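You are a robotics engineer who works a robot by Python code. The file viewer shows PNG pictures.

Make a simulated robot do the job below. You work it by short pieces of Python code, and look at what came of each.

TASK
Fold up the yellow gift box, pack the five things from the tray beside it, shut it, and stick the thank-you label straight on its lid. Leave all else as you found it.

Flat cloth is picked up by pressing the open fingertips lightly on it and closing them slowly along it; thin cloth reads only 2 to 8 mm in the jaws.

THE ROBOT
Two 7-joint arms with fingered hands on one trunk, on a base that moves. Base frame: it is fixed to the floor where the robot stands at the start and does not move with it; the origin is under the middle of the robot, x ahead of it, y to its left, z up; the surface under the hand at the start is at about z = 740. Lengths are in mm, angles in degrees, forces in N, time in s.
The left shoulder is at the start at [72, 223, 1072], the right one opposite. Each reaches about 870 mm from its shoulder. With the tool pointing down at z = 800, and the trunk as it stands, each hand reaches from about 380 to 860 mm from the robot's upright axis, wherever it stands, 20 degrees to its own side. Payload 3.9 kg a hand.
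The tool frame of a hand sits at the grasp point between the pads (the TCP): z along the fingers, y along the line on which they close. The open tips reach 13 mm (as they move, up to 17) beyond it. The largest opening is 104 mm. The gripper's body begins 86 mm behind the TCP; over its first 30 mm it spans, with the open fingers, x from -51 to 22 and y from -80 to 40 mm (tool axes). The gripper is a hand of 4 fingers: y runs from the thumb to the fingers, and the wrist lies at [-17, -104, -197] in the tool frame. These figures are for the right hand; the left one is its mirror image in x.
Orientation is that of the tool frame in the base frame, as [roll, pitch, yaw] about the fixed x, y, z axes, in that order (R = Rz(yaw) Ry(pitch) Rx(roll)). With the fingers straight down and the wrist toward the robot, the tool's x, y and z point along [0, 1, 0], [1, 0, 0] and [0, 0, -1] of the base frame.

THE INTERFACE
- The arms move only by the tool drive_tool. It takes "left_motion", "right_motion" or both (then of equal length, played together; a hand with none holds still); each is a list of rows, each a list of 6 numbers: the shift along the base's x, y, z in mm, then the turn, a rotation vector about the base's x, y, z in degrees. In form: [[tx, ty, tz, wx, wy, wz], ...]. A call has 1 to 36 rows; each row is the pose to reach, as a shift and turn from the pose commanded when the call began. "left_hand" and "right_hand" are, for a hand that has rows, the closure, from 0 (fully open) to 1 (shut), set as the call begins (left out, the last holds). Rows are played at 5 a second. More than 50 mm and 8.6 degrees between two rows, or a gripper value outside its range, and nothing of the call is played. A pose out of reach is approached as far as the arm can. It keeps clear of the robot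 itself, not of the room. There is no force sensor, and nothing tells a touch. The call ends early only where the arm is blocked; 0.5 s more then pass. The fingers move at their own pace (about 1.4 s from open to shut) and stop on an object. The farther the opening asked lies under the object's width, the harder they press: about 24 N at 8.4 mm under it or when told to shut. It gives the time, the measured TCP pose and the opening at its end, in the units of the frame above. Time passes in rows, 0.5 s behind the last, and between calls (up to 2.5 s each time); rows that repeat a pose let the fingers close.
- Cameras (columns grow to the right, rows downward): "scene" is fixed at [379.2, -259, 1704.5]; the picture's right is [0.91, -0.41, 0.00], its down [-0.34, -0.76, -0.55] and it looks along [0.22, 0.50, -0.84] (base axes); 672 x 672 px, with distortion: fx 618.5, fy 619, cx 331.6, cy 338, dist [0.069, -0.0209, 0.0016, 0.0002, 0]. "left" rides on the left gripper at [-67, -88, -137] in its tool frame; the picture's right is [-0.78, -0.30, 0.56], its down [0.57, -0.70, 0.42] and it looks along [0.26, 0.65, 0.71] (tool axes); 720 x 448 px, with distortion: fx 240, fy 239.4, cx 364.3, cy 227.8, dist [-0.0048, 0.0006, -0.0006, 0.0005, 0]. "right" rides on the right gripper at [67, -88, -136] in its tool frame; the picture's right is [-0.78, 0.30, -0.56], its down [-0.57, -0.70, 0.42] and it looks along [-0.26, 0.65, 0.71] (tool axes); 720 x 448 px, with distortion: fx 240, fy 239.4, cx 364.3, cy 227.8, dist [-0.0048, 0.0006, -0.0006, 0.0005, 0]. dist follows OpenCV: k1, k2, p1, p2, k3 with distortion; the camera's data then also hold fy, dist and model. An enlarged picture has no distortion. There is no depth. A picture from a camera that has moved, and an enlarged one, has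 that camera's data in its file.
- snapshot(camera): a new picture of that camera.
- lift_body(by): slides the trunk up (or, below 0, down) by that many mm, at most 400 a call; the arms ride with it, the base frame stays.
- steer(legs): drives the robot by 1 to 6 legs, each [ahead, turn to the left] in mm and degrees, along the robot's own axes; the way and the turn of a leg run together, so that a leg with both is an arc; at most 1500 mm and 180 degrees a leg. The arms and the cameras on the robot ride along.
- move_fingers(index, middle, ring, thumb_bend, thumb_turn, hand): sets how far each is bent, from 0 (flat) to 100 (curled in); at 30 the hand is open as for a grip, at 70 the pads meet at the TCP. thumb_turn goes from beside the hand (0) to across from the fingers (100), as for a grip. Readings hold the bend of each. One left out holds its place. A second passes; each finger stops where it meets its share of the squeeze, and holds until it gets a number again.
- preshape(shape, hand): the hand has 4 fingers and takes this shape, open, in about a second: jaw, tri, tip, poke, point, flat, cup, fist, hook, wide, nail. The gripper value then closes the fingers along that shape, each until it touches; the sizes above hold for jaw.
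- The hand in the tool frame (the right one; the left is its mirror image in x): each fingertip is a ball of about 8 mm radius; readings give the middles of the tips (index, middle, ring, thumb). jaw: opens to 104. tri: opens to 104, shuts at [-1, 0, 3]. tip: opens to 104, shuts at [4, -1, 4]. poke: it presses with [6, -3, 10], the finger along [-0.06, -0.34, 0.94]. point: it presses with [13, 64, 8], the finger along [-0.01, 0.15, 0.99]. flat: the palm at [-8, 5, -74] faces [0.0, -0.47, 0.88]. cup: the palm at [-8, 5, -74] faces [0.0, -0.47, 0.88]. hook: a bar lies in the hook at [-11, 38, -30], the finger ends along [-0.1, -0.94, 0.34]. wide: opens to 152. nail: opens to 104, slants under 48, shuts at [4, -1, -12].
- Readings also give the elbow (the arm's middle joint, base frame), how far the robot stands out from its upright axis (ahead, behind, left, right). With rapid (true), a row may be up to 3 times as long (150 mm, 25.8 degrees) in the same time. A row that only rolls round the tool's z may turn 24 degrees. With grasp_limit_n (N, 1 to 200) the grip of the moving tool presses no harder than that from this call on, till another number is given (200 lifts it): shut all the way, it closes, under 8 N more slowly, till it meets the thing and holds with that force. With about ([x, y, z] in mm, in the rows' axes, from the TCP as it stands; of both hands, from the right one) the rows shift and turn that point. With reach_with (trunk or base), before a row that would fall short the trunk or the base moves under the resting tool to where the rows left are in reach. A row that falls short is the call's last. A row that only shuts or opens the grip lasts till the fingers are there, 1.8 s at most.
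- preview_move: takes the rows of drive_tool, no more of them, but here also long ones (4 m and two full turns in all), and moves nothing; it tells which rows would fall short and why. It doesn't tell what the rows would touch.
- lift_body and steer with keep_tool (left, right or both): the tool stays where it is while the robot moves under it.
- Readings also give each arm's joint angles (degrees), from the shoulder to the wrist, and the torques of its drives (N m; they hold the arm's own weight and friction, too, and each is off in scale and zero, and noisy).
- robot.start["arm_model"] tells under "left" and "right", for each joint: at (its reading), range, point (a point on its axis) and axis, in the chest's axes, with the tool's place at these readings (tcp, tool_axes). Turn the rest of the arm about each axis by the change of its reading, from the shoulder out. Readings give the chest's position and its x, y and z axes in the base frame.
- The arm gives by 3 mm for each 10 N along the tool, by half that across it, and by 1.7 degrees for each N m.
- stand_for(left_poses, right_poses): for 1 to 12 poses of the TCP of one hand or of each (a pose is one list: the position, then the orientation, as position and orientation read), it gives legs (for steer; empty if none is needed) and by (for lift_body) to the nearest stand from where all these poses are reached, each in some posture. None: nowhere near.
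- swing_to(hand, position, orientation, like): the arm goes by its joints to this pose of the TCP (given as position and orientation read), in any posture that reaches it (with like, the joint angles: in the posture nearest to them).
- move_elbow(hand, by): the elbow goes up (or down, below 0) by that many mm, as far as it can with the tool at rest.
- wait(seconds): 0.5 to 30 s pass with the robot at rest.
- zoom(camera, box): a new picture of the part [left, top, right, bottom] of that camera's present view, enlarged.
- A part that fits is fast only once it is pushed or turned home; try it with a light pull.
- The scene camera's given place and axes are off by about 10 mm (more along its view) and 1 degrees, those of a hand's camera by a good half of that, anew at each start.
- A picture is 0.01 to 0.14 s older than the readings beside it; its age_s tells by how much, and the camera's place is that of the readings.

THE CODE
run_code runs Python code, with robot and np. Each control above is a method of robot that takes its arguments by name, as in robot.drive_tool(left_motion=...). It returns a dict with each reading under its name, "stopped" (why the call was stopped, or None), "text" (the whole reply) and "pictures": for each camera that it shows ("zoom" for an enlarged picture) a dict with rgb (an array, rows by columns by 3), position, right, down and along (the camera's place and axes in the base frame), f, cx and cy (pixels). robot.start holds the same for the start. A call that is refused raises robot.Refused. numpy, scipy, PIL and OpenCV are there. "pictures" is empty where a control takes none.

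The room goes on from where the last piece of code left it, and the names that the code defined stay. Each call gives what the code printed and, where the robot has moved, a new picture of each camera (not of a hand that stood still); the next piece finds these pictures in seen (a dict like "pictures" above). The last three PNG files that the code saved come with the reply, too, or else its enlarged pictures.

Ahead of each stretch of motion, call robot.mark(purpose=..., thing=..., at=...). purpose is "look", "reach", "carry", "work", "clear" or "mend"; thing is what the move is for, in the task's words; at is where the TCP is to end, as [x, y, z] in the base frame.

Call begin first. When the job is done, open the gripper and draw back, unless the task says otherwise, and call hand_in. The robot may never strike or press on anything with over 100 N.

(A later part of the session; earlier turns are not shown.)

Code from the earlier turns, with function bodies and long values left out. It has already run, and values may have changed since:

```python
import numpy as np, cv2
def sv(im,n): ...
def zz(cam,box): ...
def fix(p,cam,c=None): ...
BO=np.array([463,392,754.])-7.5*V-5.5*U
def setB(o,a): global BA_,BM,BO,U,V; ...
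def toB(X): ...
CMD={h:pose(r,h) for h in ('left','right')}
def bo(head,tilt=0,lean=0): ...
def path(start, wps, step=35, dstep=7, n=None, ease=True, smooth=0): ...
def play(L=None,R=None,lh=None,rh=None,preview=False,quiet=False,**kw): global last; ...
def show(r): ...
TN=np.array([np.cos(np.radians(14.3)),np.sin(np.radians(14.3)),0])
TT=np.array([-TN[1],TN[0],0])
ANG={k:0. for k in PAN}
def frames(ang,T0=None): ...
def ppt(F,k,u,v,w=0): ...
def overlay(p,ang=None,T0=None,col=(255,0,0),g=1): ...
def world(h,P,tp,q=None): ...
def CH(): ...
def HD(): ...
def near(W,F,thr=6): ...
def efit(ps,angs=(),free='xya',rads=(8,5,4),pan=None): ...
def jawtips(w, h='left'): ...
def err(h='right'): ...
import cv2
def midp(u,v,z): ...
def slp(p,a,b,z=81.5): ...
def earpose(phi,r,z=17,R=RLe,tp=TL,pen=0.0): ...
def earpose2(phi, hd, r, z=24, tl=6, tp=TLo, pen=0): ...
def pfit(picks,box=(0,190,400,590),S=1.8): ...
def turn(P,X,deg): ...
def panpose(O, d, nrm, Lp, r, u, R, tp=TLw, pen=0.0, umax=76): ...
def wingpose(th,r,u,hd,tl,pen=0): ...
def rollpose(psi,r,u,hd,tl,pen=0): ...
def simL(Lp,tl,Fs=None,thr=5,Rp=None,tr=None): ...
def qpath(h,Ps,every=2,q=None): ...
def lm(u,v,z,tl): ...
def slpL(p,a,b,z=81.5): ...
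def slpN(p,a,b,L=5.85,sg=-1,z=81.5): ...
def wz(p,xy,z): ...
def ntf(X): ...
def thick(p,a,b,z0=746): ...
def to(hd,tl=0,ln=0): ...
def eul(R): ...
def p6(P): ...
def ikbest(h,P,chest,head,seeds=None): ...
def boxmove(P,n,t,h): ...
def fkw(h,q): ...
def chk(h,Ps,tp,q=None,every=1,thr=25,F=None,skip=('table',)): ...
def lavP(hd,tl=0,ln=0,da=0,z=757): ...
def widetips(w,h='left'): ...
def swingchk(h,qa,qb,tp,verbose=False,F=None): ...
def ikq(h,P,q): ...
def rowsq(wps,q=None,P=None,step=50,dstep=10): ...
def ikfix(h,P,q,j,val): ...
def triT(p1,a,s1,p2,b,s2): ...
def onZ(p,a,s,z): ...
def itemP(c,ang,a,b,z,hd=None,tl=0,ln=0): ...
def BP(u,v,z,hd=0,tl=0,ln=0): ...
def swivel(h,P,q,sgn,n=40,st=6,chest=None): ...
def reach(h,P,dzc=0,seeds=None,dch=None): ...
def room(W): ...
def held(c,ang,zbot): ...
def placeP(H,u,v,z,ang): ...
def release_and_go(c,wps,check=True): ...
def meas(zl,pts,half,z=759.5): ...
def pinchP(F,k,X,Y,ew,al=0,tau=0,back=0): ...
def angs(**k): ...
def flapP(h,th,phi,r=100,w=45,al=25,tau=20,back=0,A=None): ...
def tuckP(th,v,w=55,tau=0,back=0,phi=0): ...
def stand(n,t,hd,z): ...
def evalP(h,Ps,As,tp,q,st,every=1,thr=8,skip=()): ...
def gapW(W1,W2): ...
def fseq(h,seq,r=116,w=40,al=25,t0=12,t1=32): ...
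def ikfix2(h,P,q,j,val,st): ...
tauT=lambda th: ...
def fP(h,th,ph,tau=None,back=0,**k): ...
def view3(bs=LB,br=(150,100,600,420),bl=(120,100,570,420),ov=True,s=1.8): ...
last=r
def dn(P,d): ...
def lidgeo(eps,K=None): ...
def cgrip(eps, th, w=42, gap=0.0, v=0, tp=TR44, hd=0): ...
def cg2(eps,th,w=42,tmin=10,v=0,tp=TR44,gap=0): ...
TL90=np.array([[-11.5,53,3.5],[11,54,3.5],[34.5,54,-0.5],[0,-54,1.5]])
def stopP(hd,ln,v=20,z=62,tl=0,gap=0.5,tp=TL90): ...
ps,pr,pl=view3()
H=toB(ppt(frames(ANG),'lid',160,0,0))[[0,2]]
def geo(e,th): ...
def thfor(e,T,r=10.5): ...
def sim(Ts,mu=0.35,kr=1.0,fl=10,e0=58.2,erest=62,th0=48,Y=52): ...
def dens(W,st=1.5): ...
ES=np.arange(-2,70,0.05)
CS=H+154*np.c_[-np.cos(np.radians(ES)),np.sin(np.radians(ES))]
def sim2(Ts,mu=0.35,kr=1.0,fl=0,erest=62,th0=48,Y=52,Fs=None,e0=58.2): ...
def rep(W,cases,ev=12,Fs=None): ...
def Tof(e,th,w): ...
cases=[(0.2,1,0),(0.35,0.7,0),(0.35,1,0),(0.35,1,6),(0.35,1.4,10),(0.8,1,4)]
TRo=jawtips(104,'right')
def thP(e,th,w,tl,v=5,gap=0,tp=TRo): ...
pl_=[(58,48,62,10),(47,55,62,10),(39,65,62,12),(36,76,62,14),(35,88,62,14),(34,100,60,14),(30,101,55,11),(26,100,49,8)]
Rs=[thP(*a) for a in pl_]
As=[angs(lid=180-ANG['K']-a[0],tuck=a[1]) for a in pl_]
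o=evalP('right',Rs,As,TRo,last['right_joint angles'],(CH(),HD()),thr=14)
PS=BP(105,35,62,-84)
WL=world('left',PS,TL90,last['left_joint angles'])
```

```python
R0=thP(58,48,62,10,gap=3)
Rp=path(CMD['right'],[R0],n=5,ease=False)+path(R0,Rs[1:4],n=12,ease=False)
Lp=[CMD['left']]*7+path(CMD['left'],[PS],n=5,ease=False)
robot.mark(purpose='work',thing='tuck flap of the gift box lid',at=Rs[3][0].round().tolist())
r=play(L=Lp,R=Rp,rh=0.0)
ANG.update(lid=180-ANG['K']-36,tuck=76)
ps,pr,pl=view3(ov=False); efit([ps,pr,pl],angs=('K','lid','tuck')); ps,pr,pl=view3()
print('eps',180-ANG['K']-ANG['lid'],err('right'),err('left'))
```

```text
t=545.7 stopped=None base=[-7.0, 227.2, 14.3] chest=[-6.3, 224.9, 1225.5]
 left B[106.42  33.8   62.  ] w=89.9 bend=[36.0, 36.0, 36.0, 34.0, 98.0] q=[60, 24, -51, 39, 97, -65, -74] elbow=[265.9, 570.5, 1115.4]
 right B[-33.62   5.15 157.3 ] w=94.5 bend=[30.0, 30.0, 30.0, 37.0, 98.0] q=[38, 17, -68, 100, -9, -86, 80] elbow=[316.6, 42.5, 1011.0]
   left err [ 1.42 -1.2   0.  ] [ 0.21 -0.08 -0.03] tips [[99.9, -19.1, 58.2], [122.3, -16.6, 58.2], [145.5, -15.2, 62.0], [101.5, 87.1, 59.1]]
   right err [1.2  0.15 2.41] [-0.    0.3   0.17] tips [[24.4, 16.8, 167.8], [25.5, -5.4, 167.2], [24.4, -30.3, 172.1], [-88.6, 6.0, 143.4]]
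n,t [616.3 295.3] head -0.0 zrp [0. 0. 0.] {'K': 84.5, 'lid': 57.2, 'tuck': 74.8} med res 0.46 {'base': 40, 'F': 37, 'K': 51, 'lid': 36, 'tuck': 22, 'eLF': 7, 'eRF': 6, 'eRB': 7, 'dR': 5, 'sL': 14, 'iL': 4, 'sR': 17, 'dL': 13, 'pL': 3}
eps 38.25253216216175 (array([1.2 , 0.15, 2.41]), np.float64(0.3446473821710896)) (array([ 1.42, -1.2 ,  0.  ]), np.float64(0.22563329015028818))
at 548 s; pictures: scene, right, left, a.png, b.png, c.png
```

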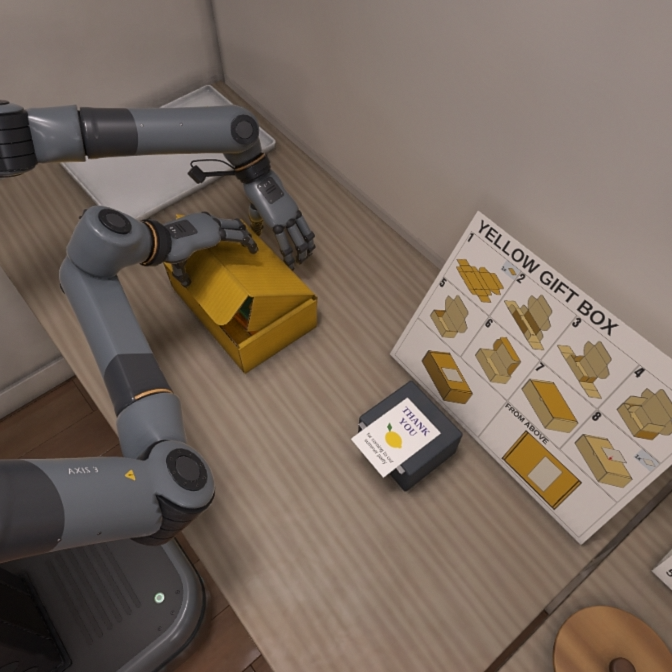

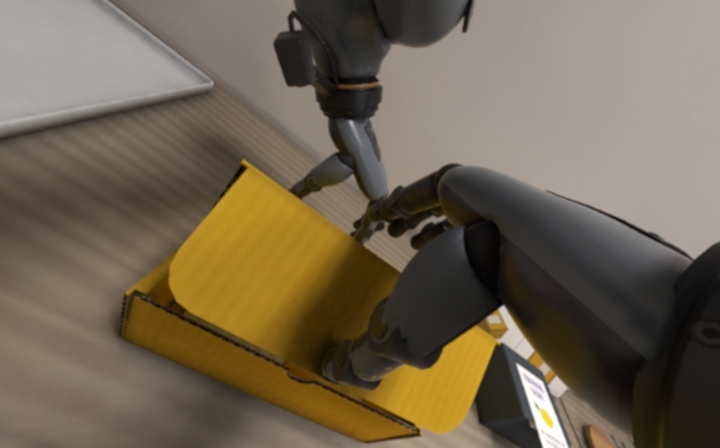

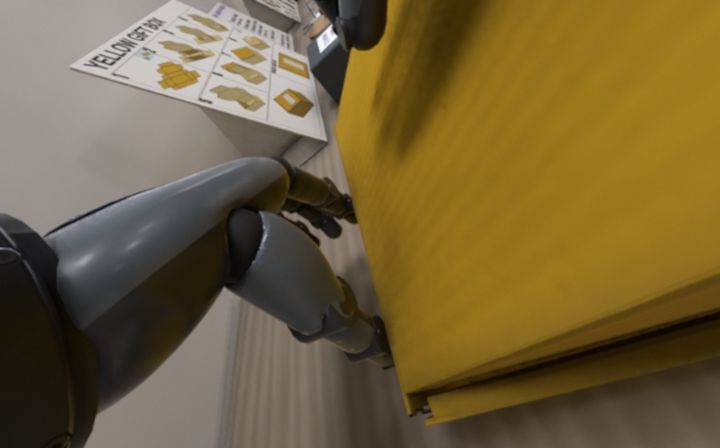

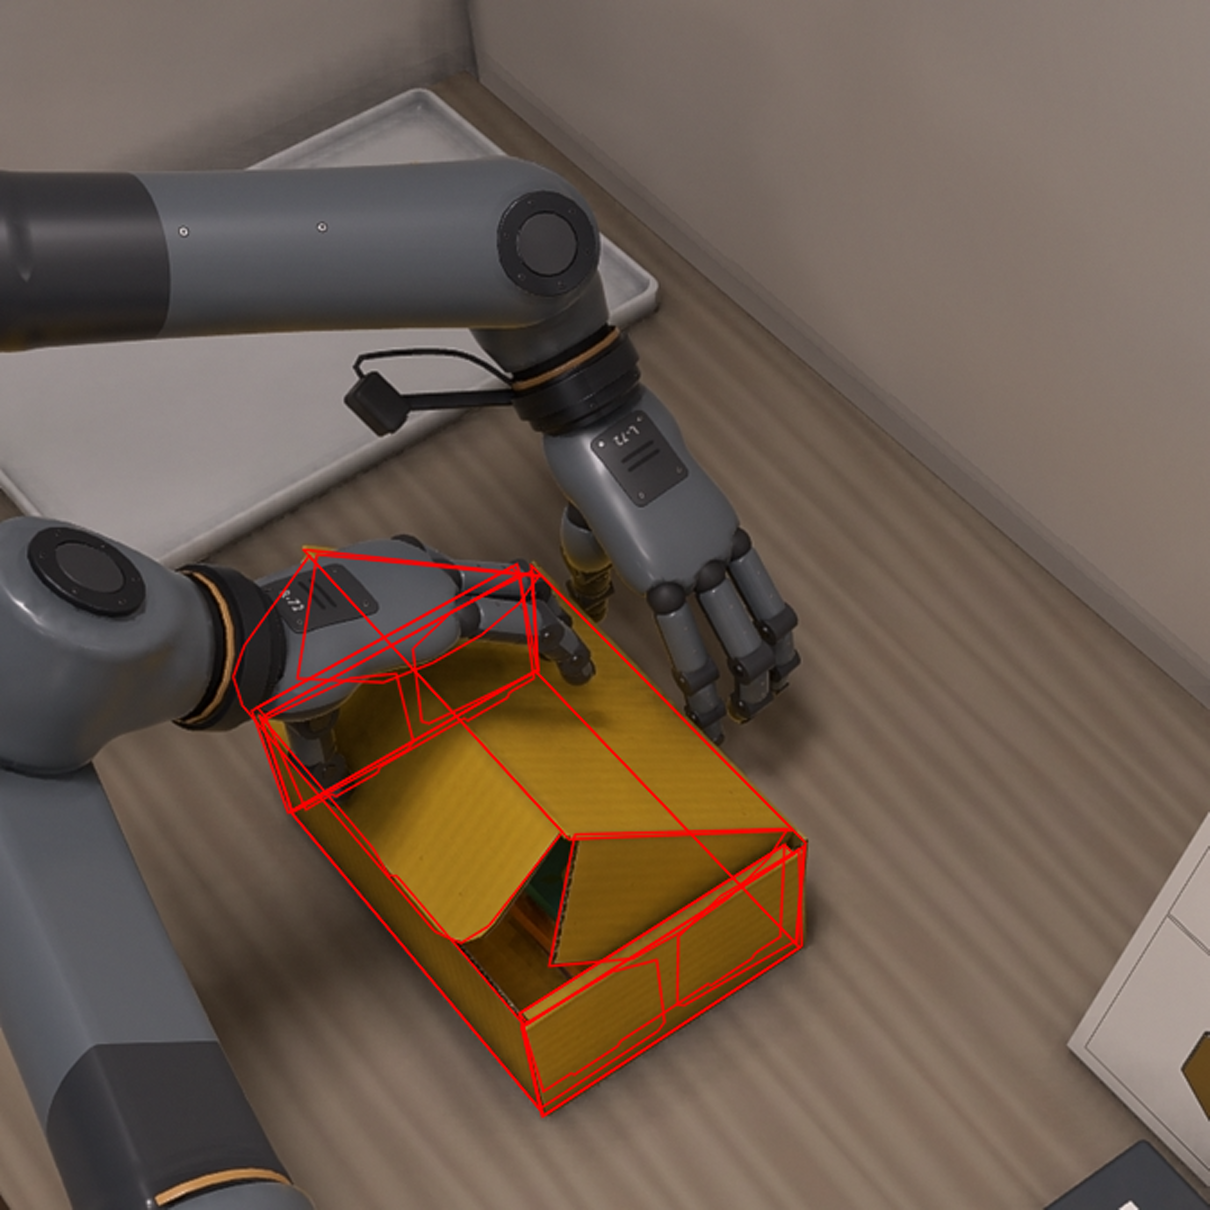

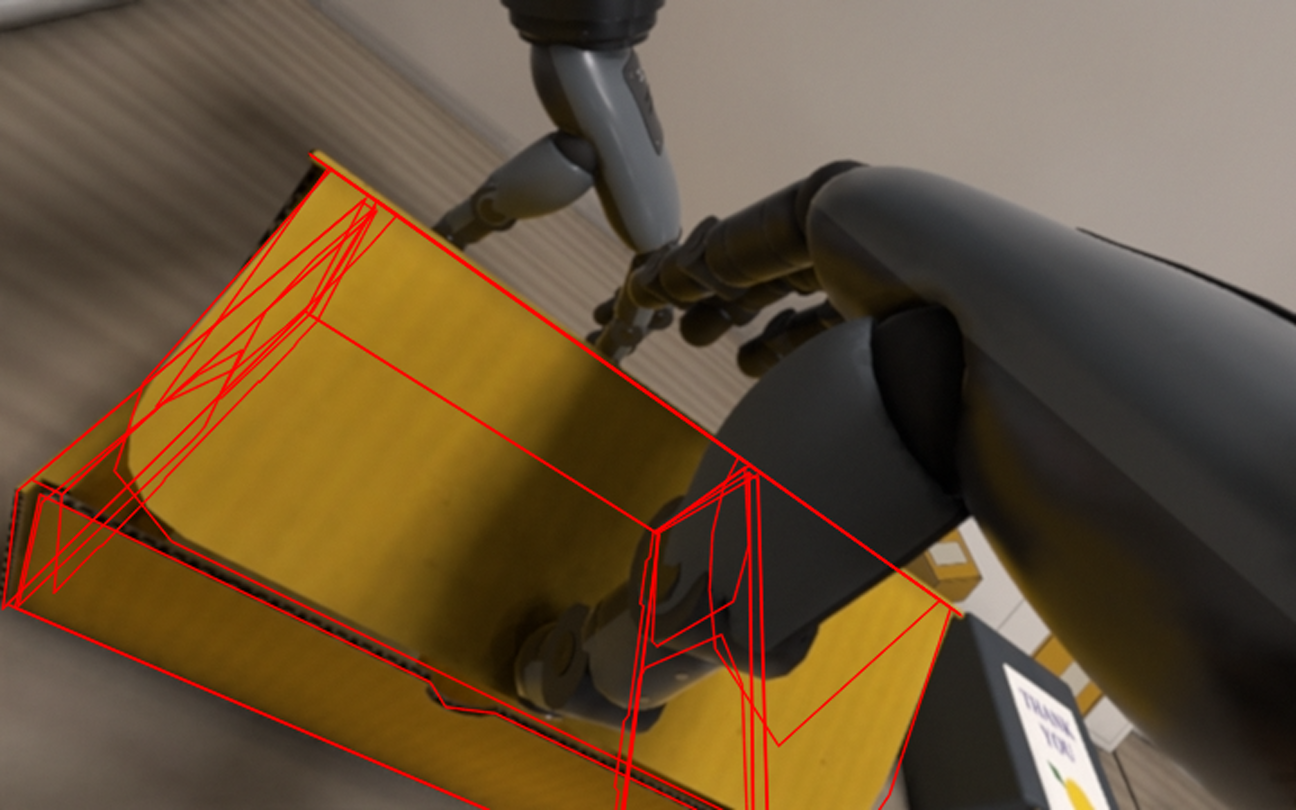

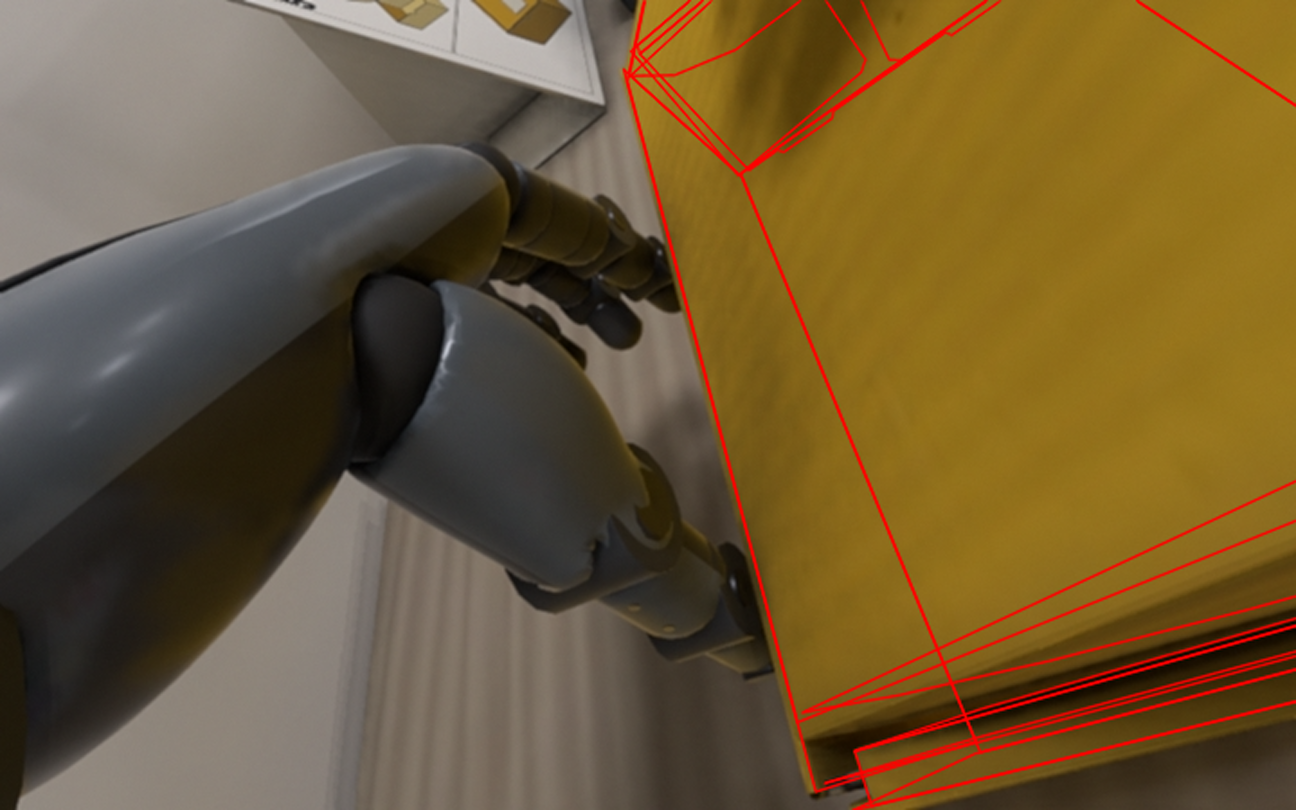

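```python
H=toB(ppt(frames(ANG),'lid',160,0,0))[[0,2]]
def Tg(e,th,w,r=6.1): C,d,n=geo(e,th); return C+w*d+r*n
Tn=Tg(38.3,74.8,63); Pn=CMD['right']
def mv(e,th,w,r=6.1,tl=14):
    D=Tg(e,th,w,r)-Tn; T=Pn[0]+Pn[1]@TRo[3]+BM@np.array([D[0],0,D[1]]); R=bo(0,tl); return (T-R@TRo[3],R)
W=[mv(36.5,84,62),mv(35,94,61),mv(33,102,60,5)]
for P in W: print(toB(P[0]).round(1))
robot.mark(purpose='work',thing='tuck flap of the gift box lid',at=W[-1][0].round().tolist())
r=play(R=path(CMD['right'],W,n=6,ease=False))
ANG.update(lid=180-ANG['K']-33,tuck=101)
ps,pr,pl=view3(ov=False); efit([ps,pr,pl],angs=('K','lid','tuck')); ps,pr,pl=view3(bs=(140,180,340,380))
print('eps',180-ANG['K']-ANG['lid'],'tip',toB(ppt(frames(ANG),'tuck',389,0,0)).round(1))
```

```text
[-30.1   5.2 142. ]
[-22.7   5.2 131.2]
[-15.2   5.2 121.7]
t=550.0 stopped=None base=[-7.0, 227.2, 14.3] chest=[-6.2, 224.8, 1225.5]
 left B[106.34  33.86  62.1 ] w=90.6 bend=[36.0, 36.0, 36.0, 33.0, 99.0] q=[60, 24, -51, 39, 97, -65, -74] elbow=[264.9, 569.9, 1115.9]
 right B[-14.07   5.05 123.6 ] w=92.5 bend=[30.0, 30.0, 30.0, 40.0, 98.0] q=[38, 16, -69, 93, -9, -80, 81] elbow=[314.9, 45.5, 1011.2]
   left err [ 1.52 -1.22  0.1 ] [ 0.3   0.03 -0.13] tips [[99.7, -19.1, 58.2], [122.0, -16.6, 58.2], [145.3, -15.2, 61.9], [101.9, 87.5, 59.6]]
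   right err [ 1.14 -0.16  1.94] [-0.    0.4   0.13] tips [[44.0, 16.7, 134.0], [45.0, -5.5, 133.4], [44.0, -30.4, 138.3], [-69.0, 5.4, 108.9]]
n,t [621.5 295.1] head -0.1 zrp [0. 0. 0.] {'K': 85.0, 'lid': 61.3, 'tuck': 101.3} med res 0.71 {'base': 37, 'F': 40, 'K': 46, 'lid': 57, 'tuck': 9, 'eLF': 5, 'eRF': 7, 'eRB': 7, 'dL': 16, 'dR': 3, 'sL': 6, 'sR': 17, 'pL': 3, 'iL': 1, 'pR': 1, 'iR': 1}
eps 33.62112281289807 tip [-70.7   0.   96.6]
at 553 s; pictures: scene, right, a.png, b.png, c.png
```

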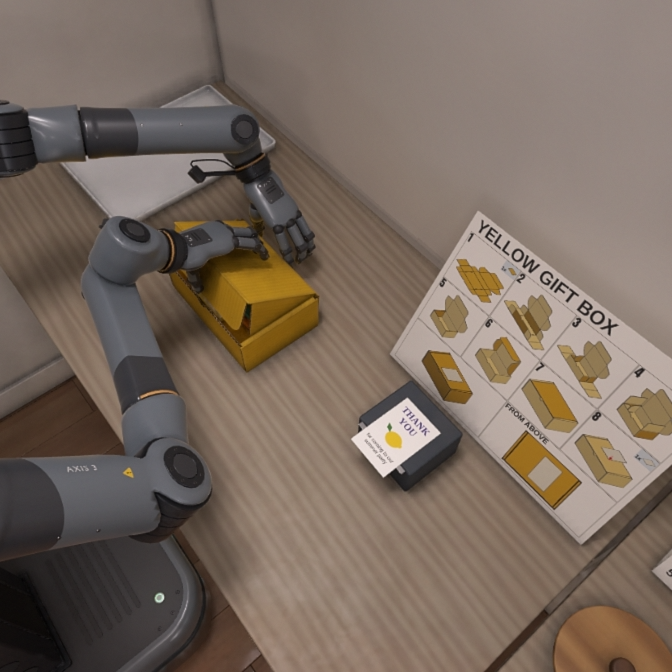

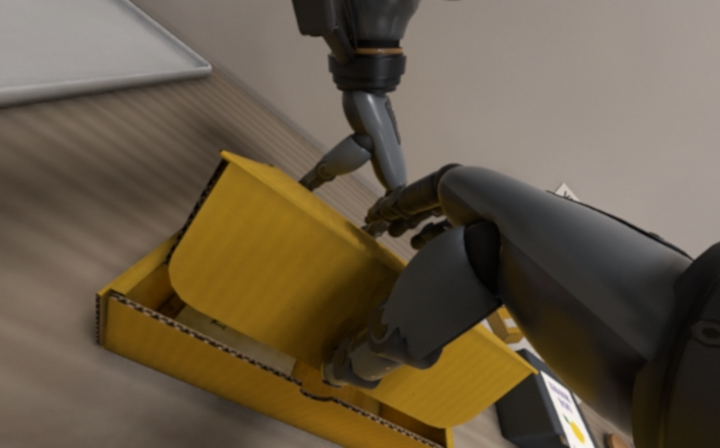

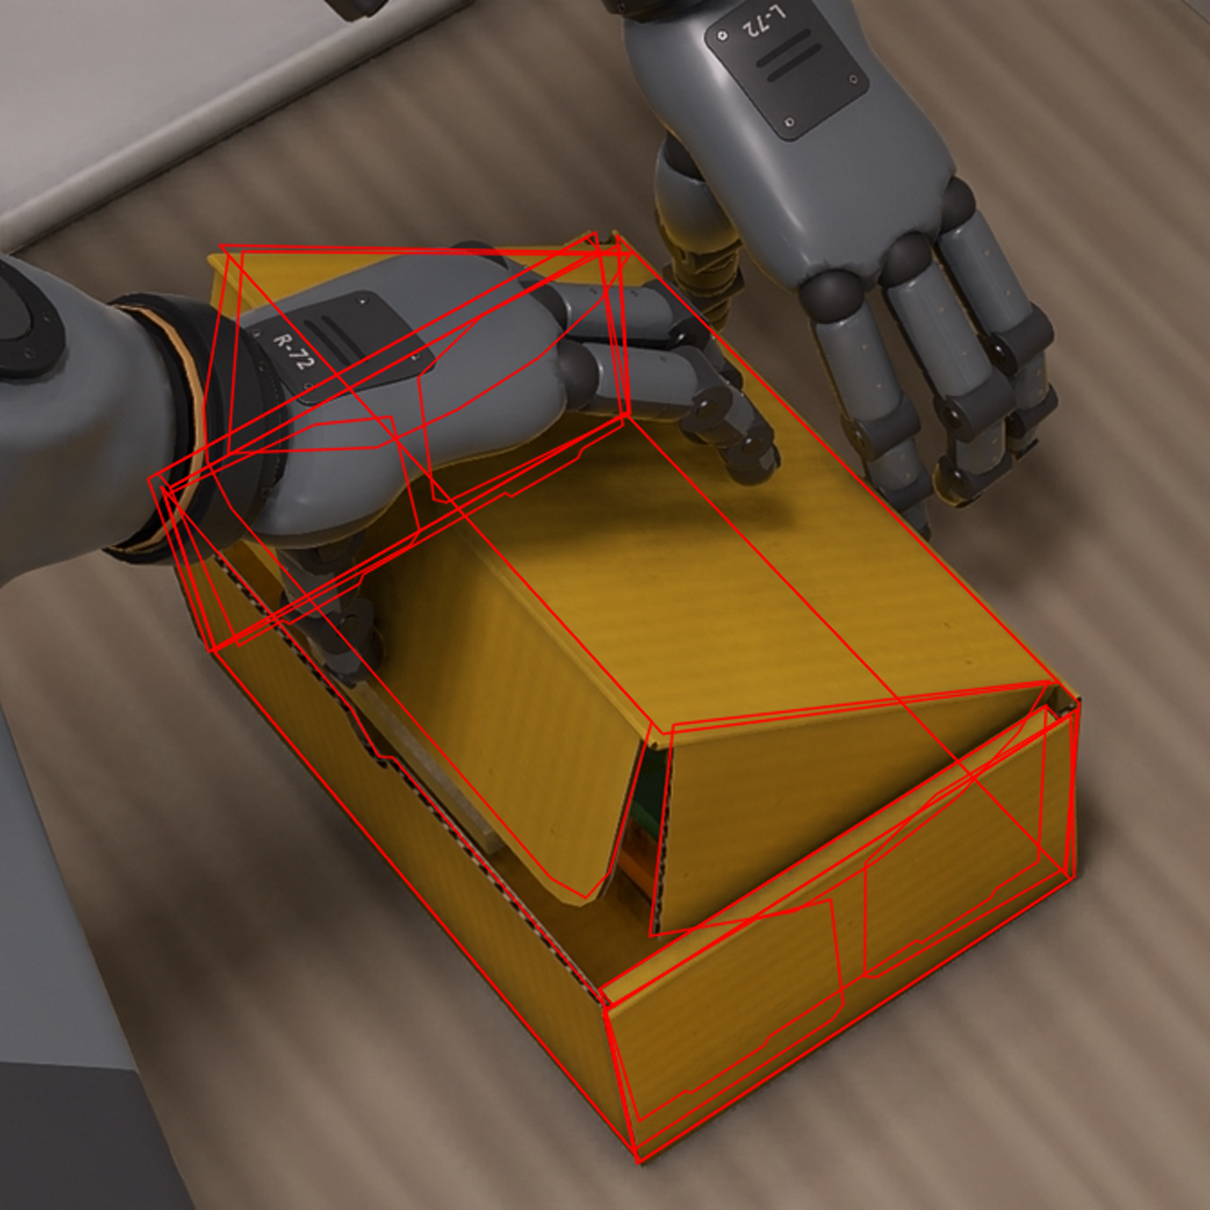

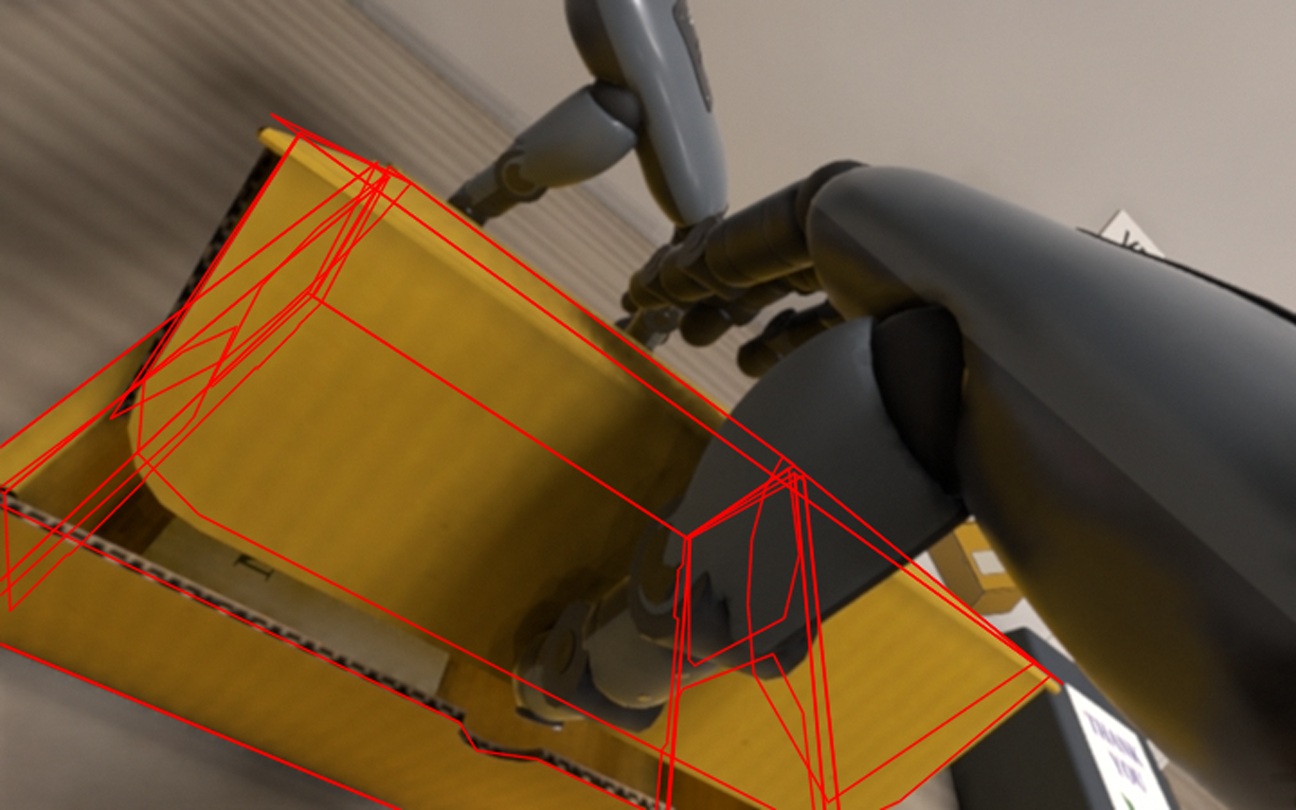

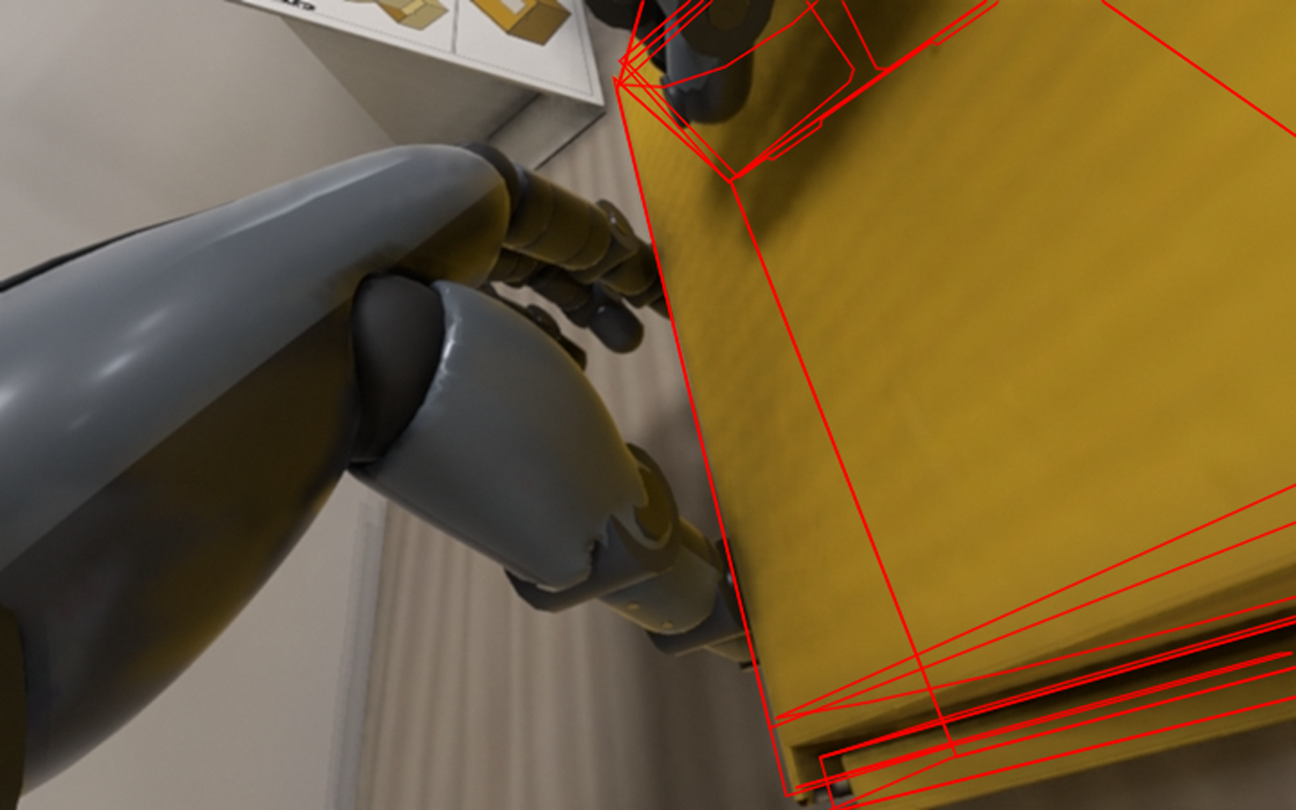

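```python
ANG.update(lid=64,tuck=100,K=85.5)
efit([ps,pr,pl],angs=('K','lid','tuck')); efit([ps,pr,pl],angs=('K','lid','tuck','F'),rads=(5,4,3)); ps,pr,pl=view3(bs=(140,180,340,380))
print('eps',180-ANG['K']-ANG['lid'],'tip',toB(ppt(frames(ANG),'tuck',389,0,0)).round(1),'Ftop',toB(ppt(frames(ANG),'F',-160,50,0)).round(1))
show(last)
```

```text
n,t [621.8 295. ] head -0.0 zrp [0. 0. 0.] {'K': 85.1, 'lid': 61.8, 'tuck': 99.6} med res 0.78 {'base': 37, 'F': 38, 'K': 42, 'lid': 56, 'tuck': 13, 'eRB': 5, 'dL': 17, 'dR': 3, 'sL': 7, 'sR': 17, 'eLF': 1, 'eRF': 2, 'pL': 3, 'iL': 1, 'pR': 1}
n,t [621.7 294.8] head -0.2 zrp [0. 0. 0.] {'K': 84.8, 'lid': 62.1, 'tuck': 99.3, 'F': 90.8} med res 0.57 {'base': 37, 'F': 36, 'K': 40, 'lid': 51, 'tuck': 11, 'eRB': 4, 'dL': 15, 'dR': 2, 'sL': 7, 'sR': 17, 'eRF': 1, 'pL': 3, 'pR': 1}
eps 33.09777250841651 tip [-72.9  -0.   96.1] Ftop [-77.9  50.   81. ]
t=550.0 stopped=None base=[-7.0, 227.2, 14.3] chest=[-6.2, 224.8, 1225.5]
 left B[100.9   34.65  62.1 ] w=90.6 bend=[36.0, 36.0, 36.0, 33.0, 99.0] q=[60, 24, -51, 39, 97, -65, -74] elbow=[264.9, 569.9, 1115.9]
 right B[-19.44   5.49 123.6 ] w=92.5 bend=[30.0, 30.0, 30.0, 40.0, 98.0] q=[38, 16, -69, 93, -9, -80, 81] elbow=[314.9, 45.5, 1011.2]
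   left err [ 1.52 -1.22  0.1 ] [ 0.3   0.03 -0.13] tips [[94.4, -18.3, 58.2], [116.7, -15.7, 58.2], [140.0, -14.3, 61.9], [96.3, 88.3, 59.6]]
   right err [ 1.14 -0.16  1.94] [-0.    0.4   0.13] tips [[38.6, 17.3, 134.0], [39.7, -4.9, 133.4], [38.7, -29.8, 138.3], [-74.3, 5.7, 108.9]]
at 555 s; pictures: a.png, b.png, c.png
```

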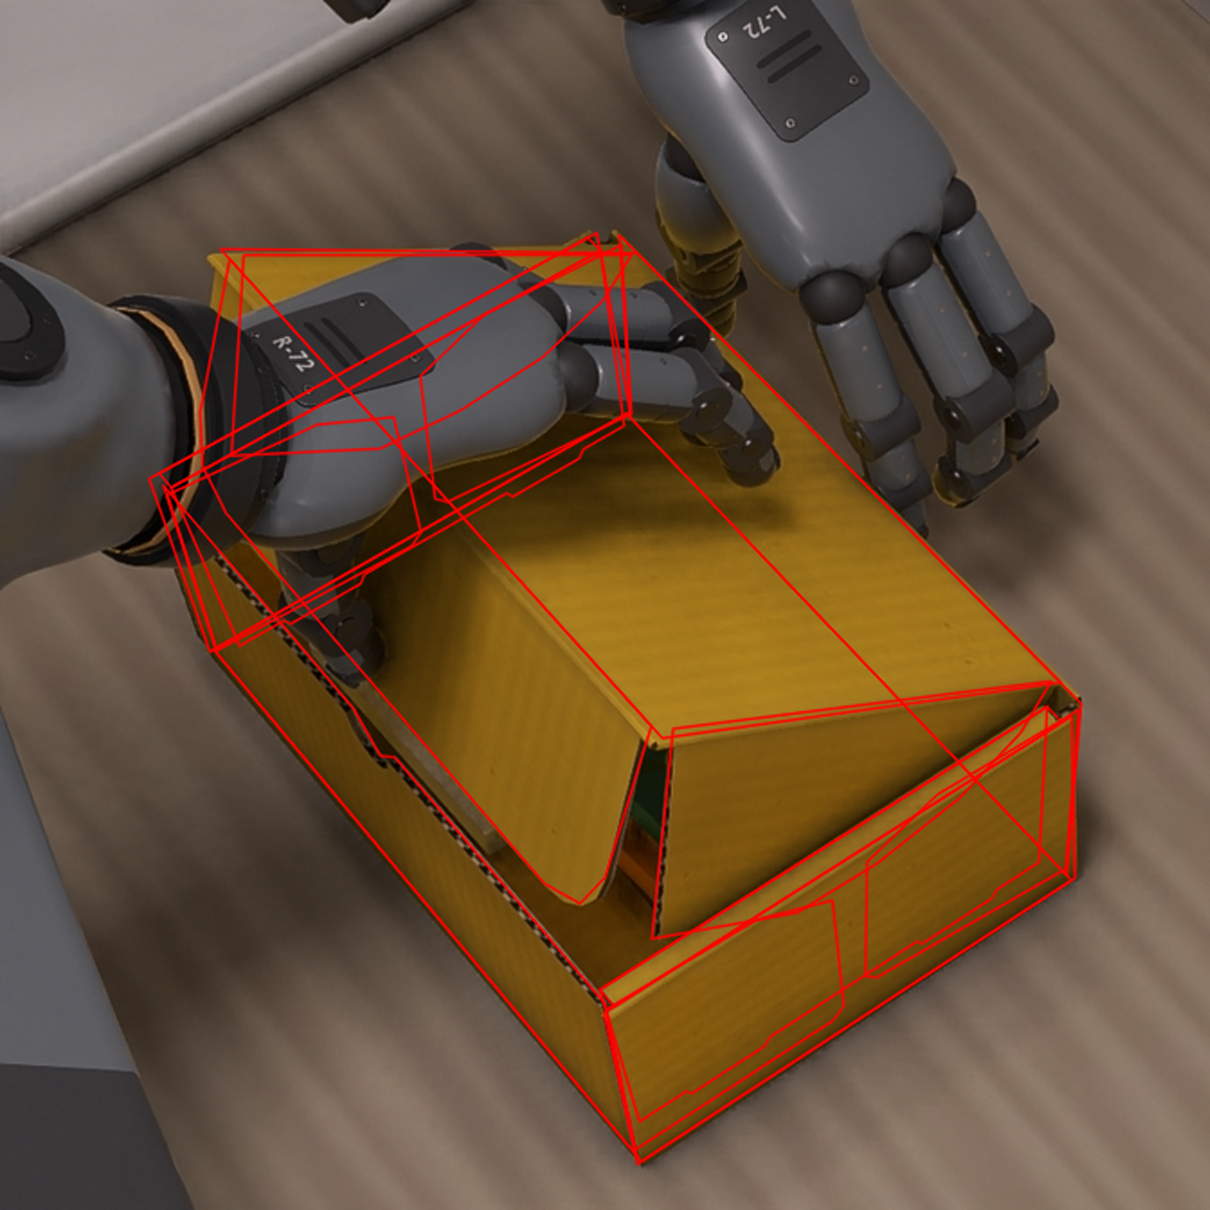

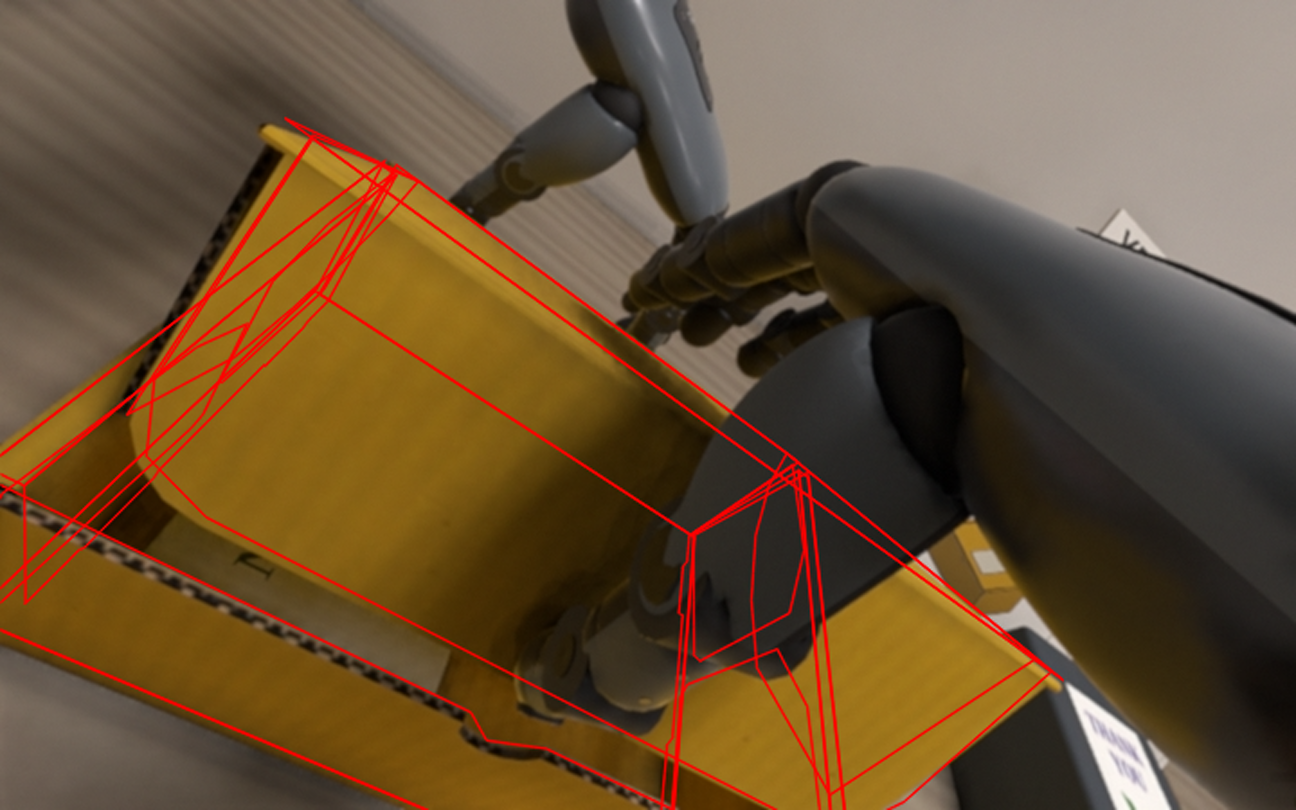

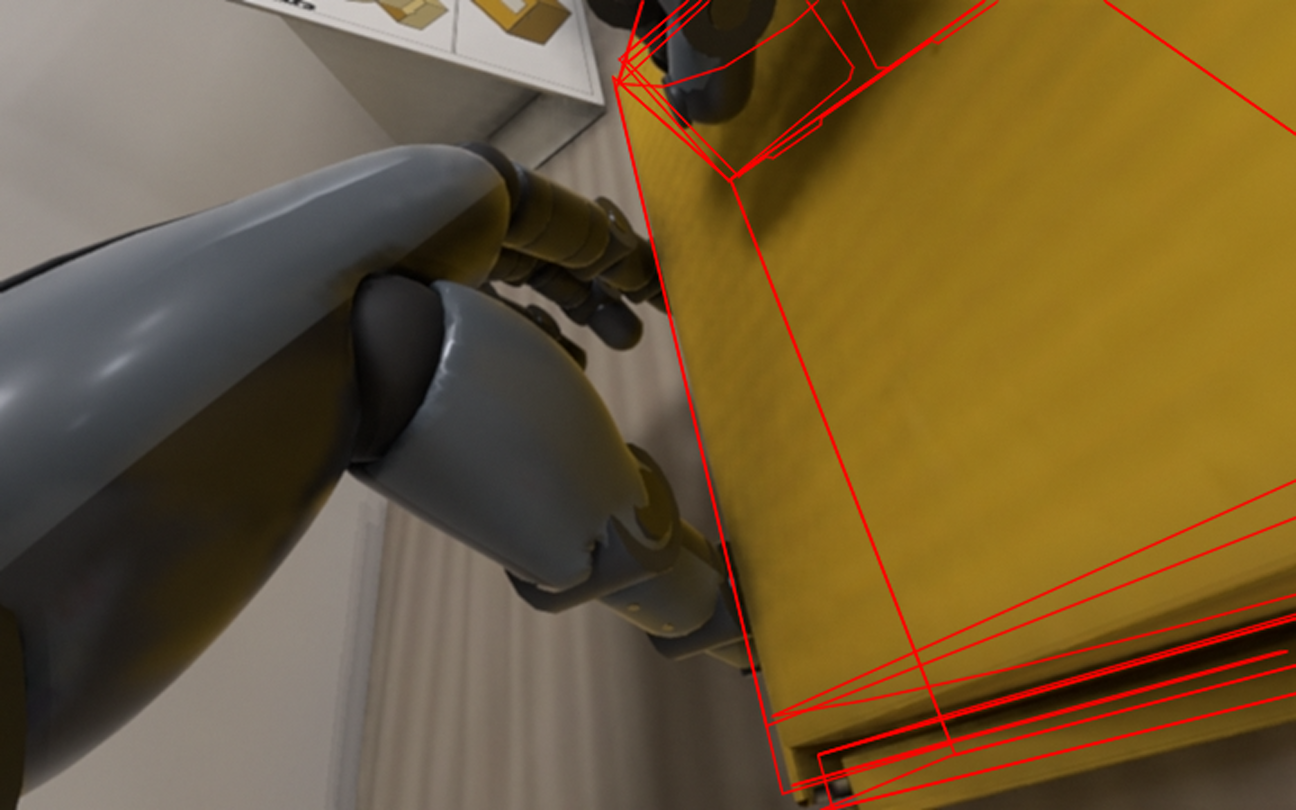

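```python
ANG.update(lid=61,tuck=99.5,K=87,F=90.5)
pr2=fix(zz('right',(60,120,600,448)),'right')
efit([ps,pr2],angs=('K','lid','tuck'),rads=(10,8,6,4)); efit([ps,pr2],angs=('K','lid','tuck','F'),rads=(5,4,3))
sv(cv2.resize(overlay(ps),None,fx=1.8,fy=1.8,interpolation=cv2.INTER_CUBIC),'a.png'); sv(cv2.resize(overlay(pr2),None,fx=1.8,fy=1.8,interpolation=cv2.INTER_CUBIC),'b.png')
print('eps',180-ANG['K']-ANG['lid'],'tip',toB(ppt(frames(ANG),'tuck',389,0,0)).round(1),'Ftop',toB(ppt(frames(ANG),'F',-160,50,0)).round(1))
show(last)
```

```text
n,t [621.2 295.2] head 0.2 zrp [0. 0. 0.] {'K': 84.3, 'lid': 62.8, 'tuck': 99.5} med res 0.51 {'base': 44, 'F': 43, 'K': 32, 'lid': 43, 'tuck': 14, 'eLF': 4, 'eRB': 4, 'dL': 16, 'dR': 2, 'sL': 7, 'sR': 18, 'eRF': 2, 'pL': 3, 'pR': 1}
n,t [621.2 295.2] head 0.2 zrp [0. 0. 0.] {'K': 84.3, 'lid': 62.8, 'tuck': 99.5, 'F': 90.4} med res 0.48 {'base': 45, 'F': 51, 'K': 31, 'lid': 44, 'tuck': 14, 'eLF': 2, 'eRB': 4, 'dL': 17, 'dR': 3, 'sL': 5, 'sR': 17, 'eRF': 2, 'pL': 3, 'pR': 1}
eps 32.95678103197084 tip [-72.    0.   95.6] Ftop [-78.5  50.   81. ]
t=550.0 stopped=None base=[-7.0, 227.2, 14.3] chest=[-6.2, 224.8, 1225.5]
 left B[101.54  33.58  62.1 ] w=90.6 bend=[36.0, 36.0, 36.0, 33.0, 99.0] q=[60, 24, -51, 39, 97, -65, -74] elbow=[264.9, 569.9, 1115.9]
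 right B[-18.98   5.2  123.6 ] w=92.5 bend=[30.0, 30.0, 30.0, 40.0, 98.0] q=[38, 16, -69, 93, -9, -80, 81] elbow=[314.9, 45.5, 1011.2]
   left err [ 1.51 -1.23  0.1 ] [ 0.3   0.03 -0.13] tips [[94.7, -19.3, 58.2], [117.1, -16.9, 58.2], [140.4, -15.7, 61.9], [97.3, 87.2, 59.6]]
   right err [ 1.14 -0.17  1.94] [0.   0.4  0.13] tips [[39.1, 16.6, 134.0], [40.1, -5.6, 133.4], [38.9, -30.5, 138.3], [-73.9, 5.8, 108.9]]
at 557 s; pictures: a.png, b.png
```

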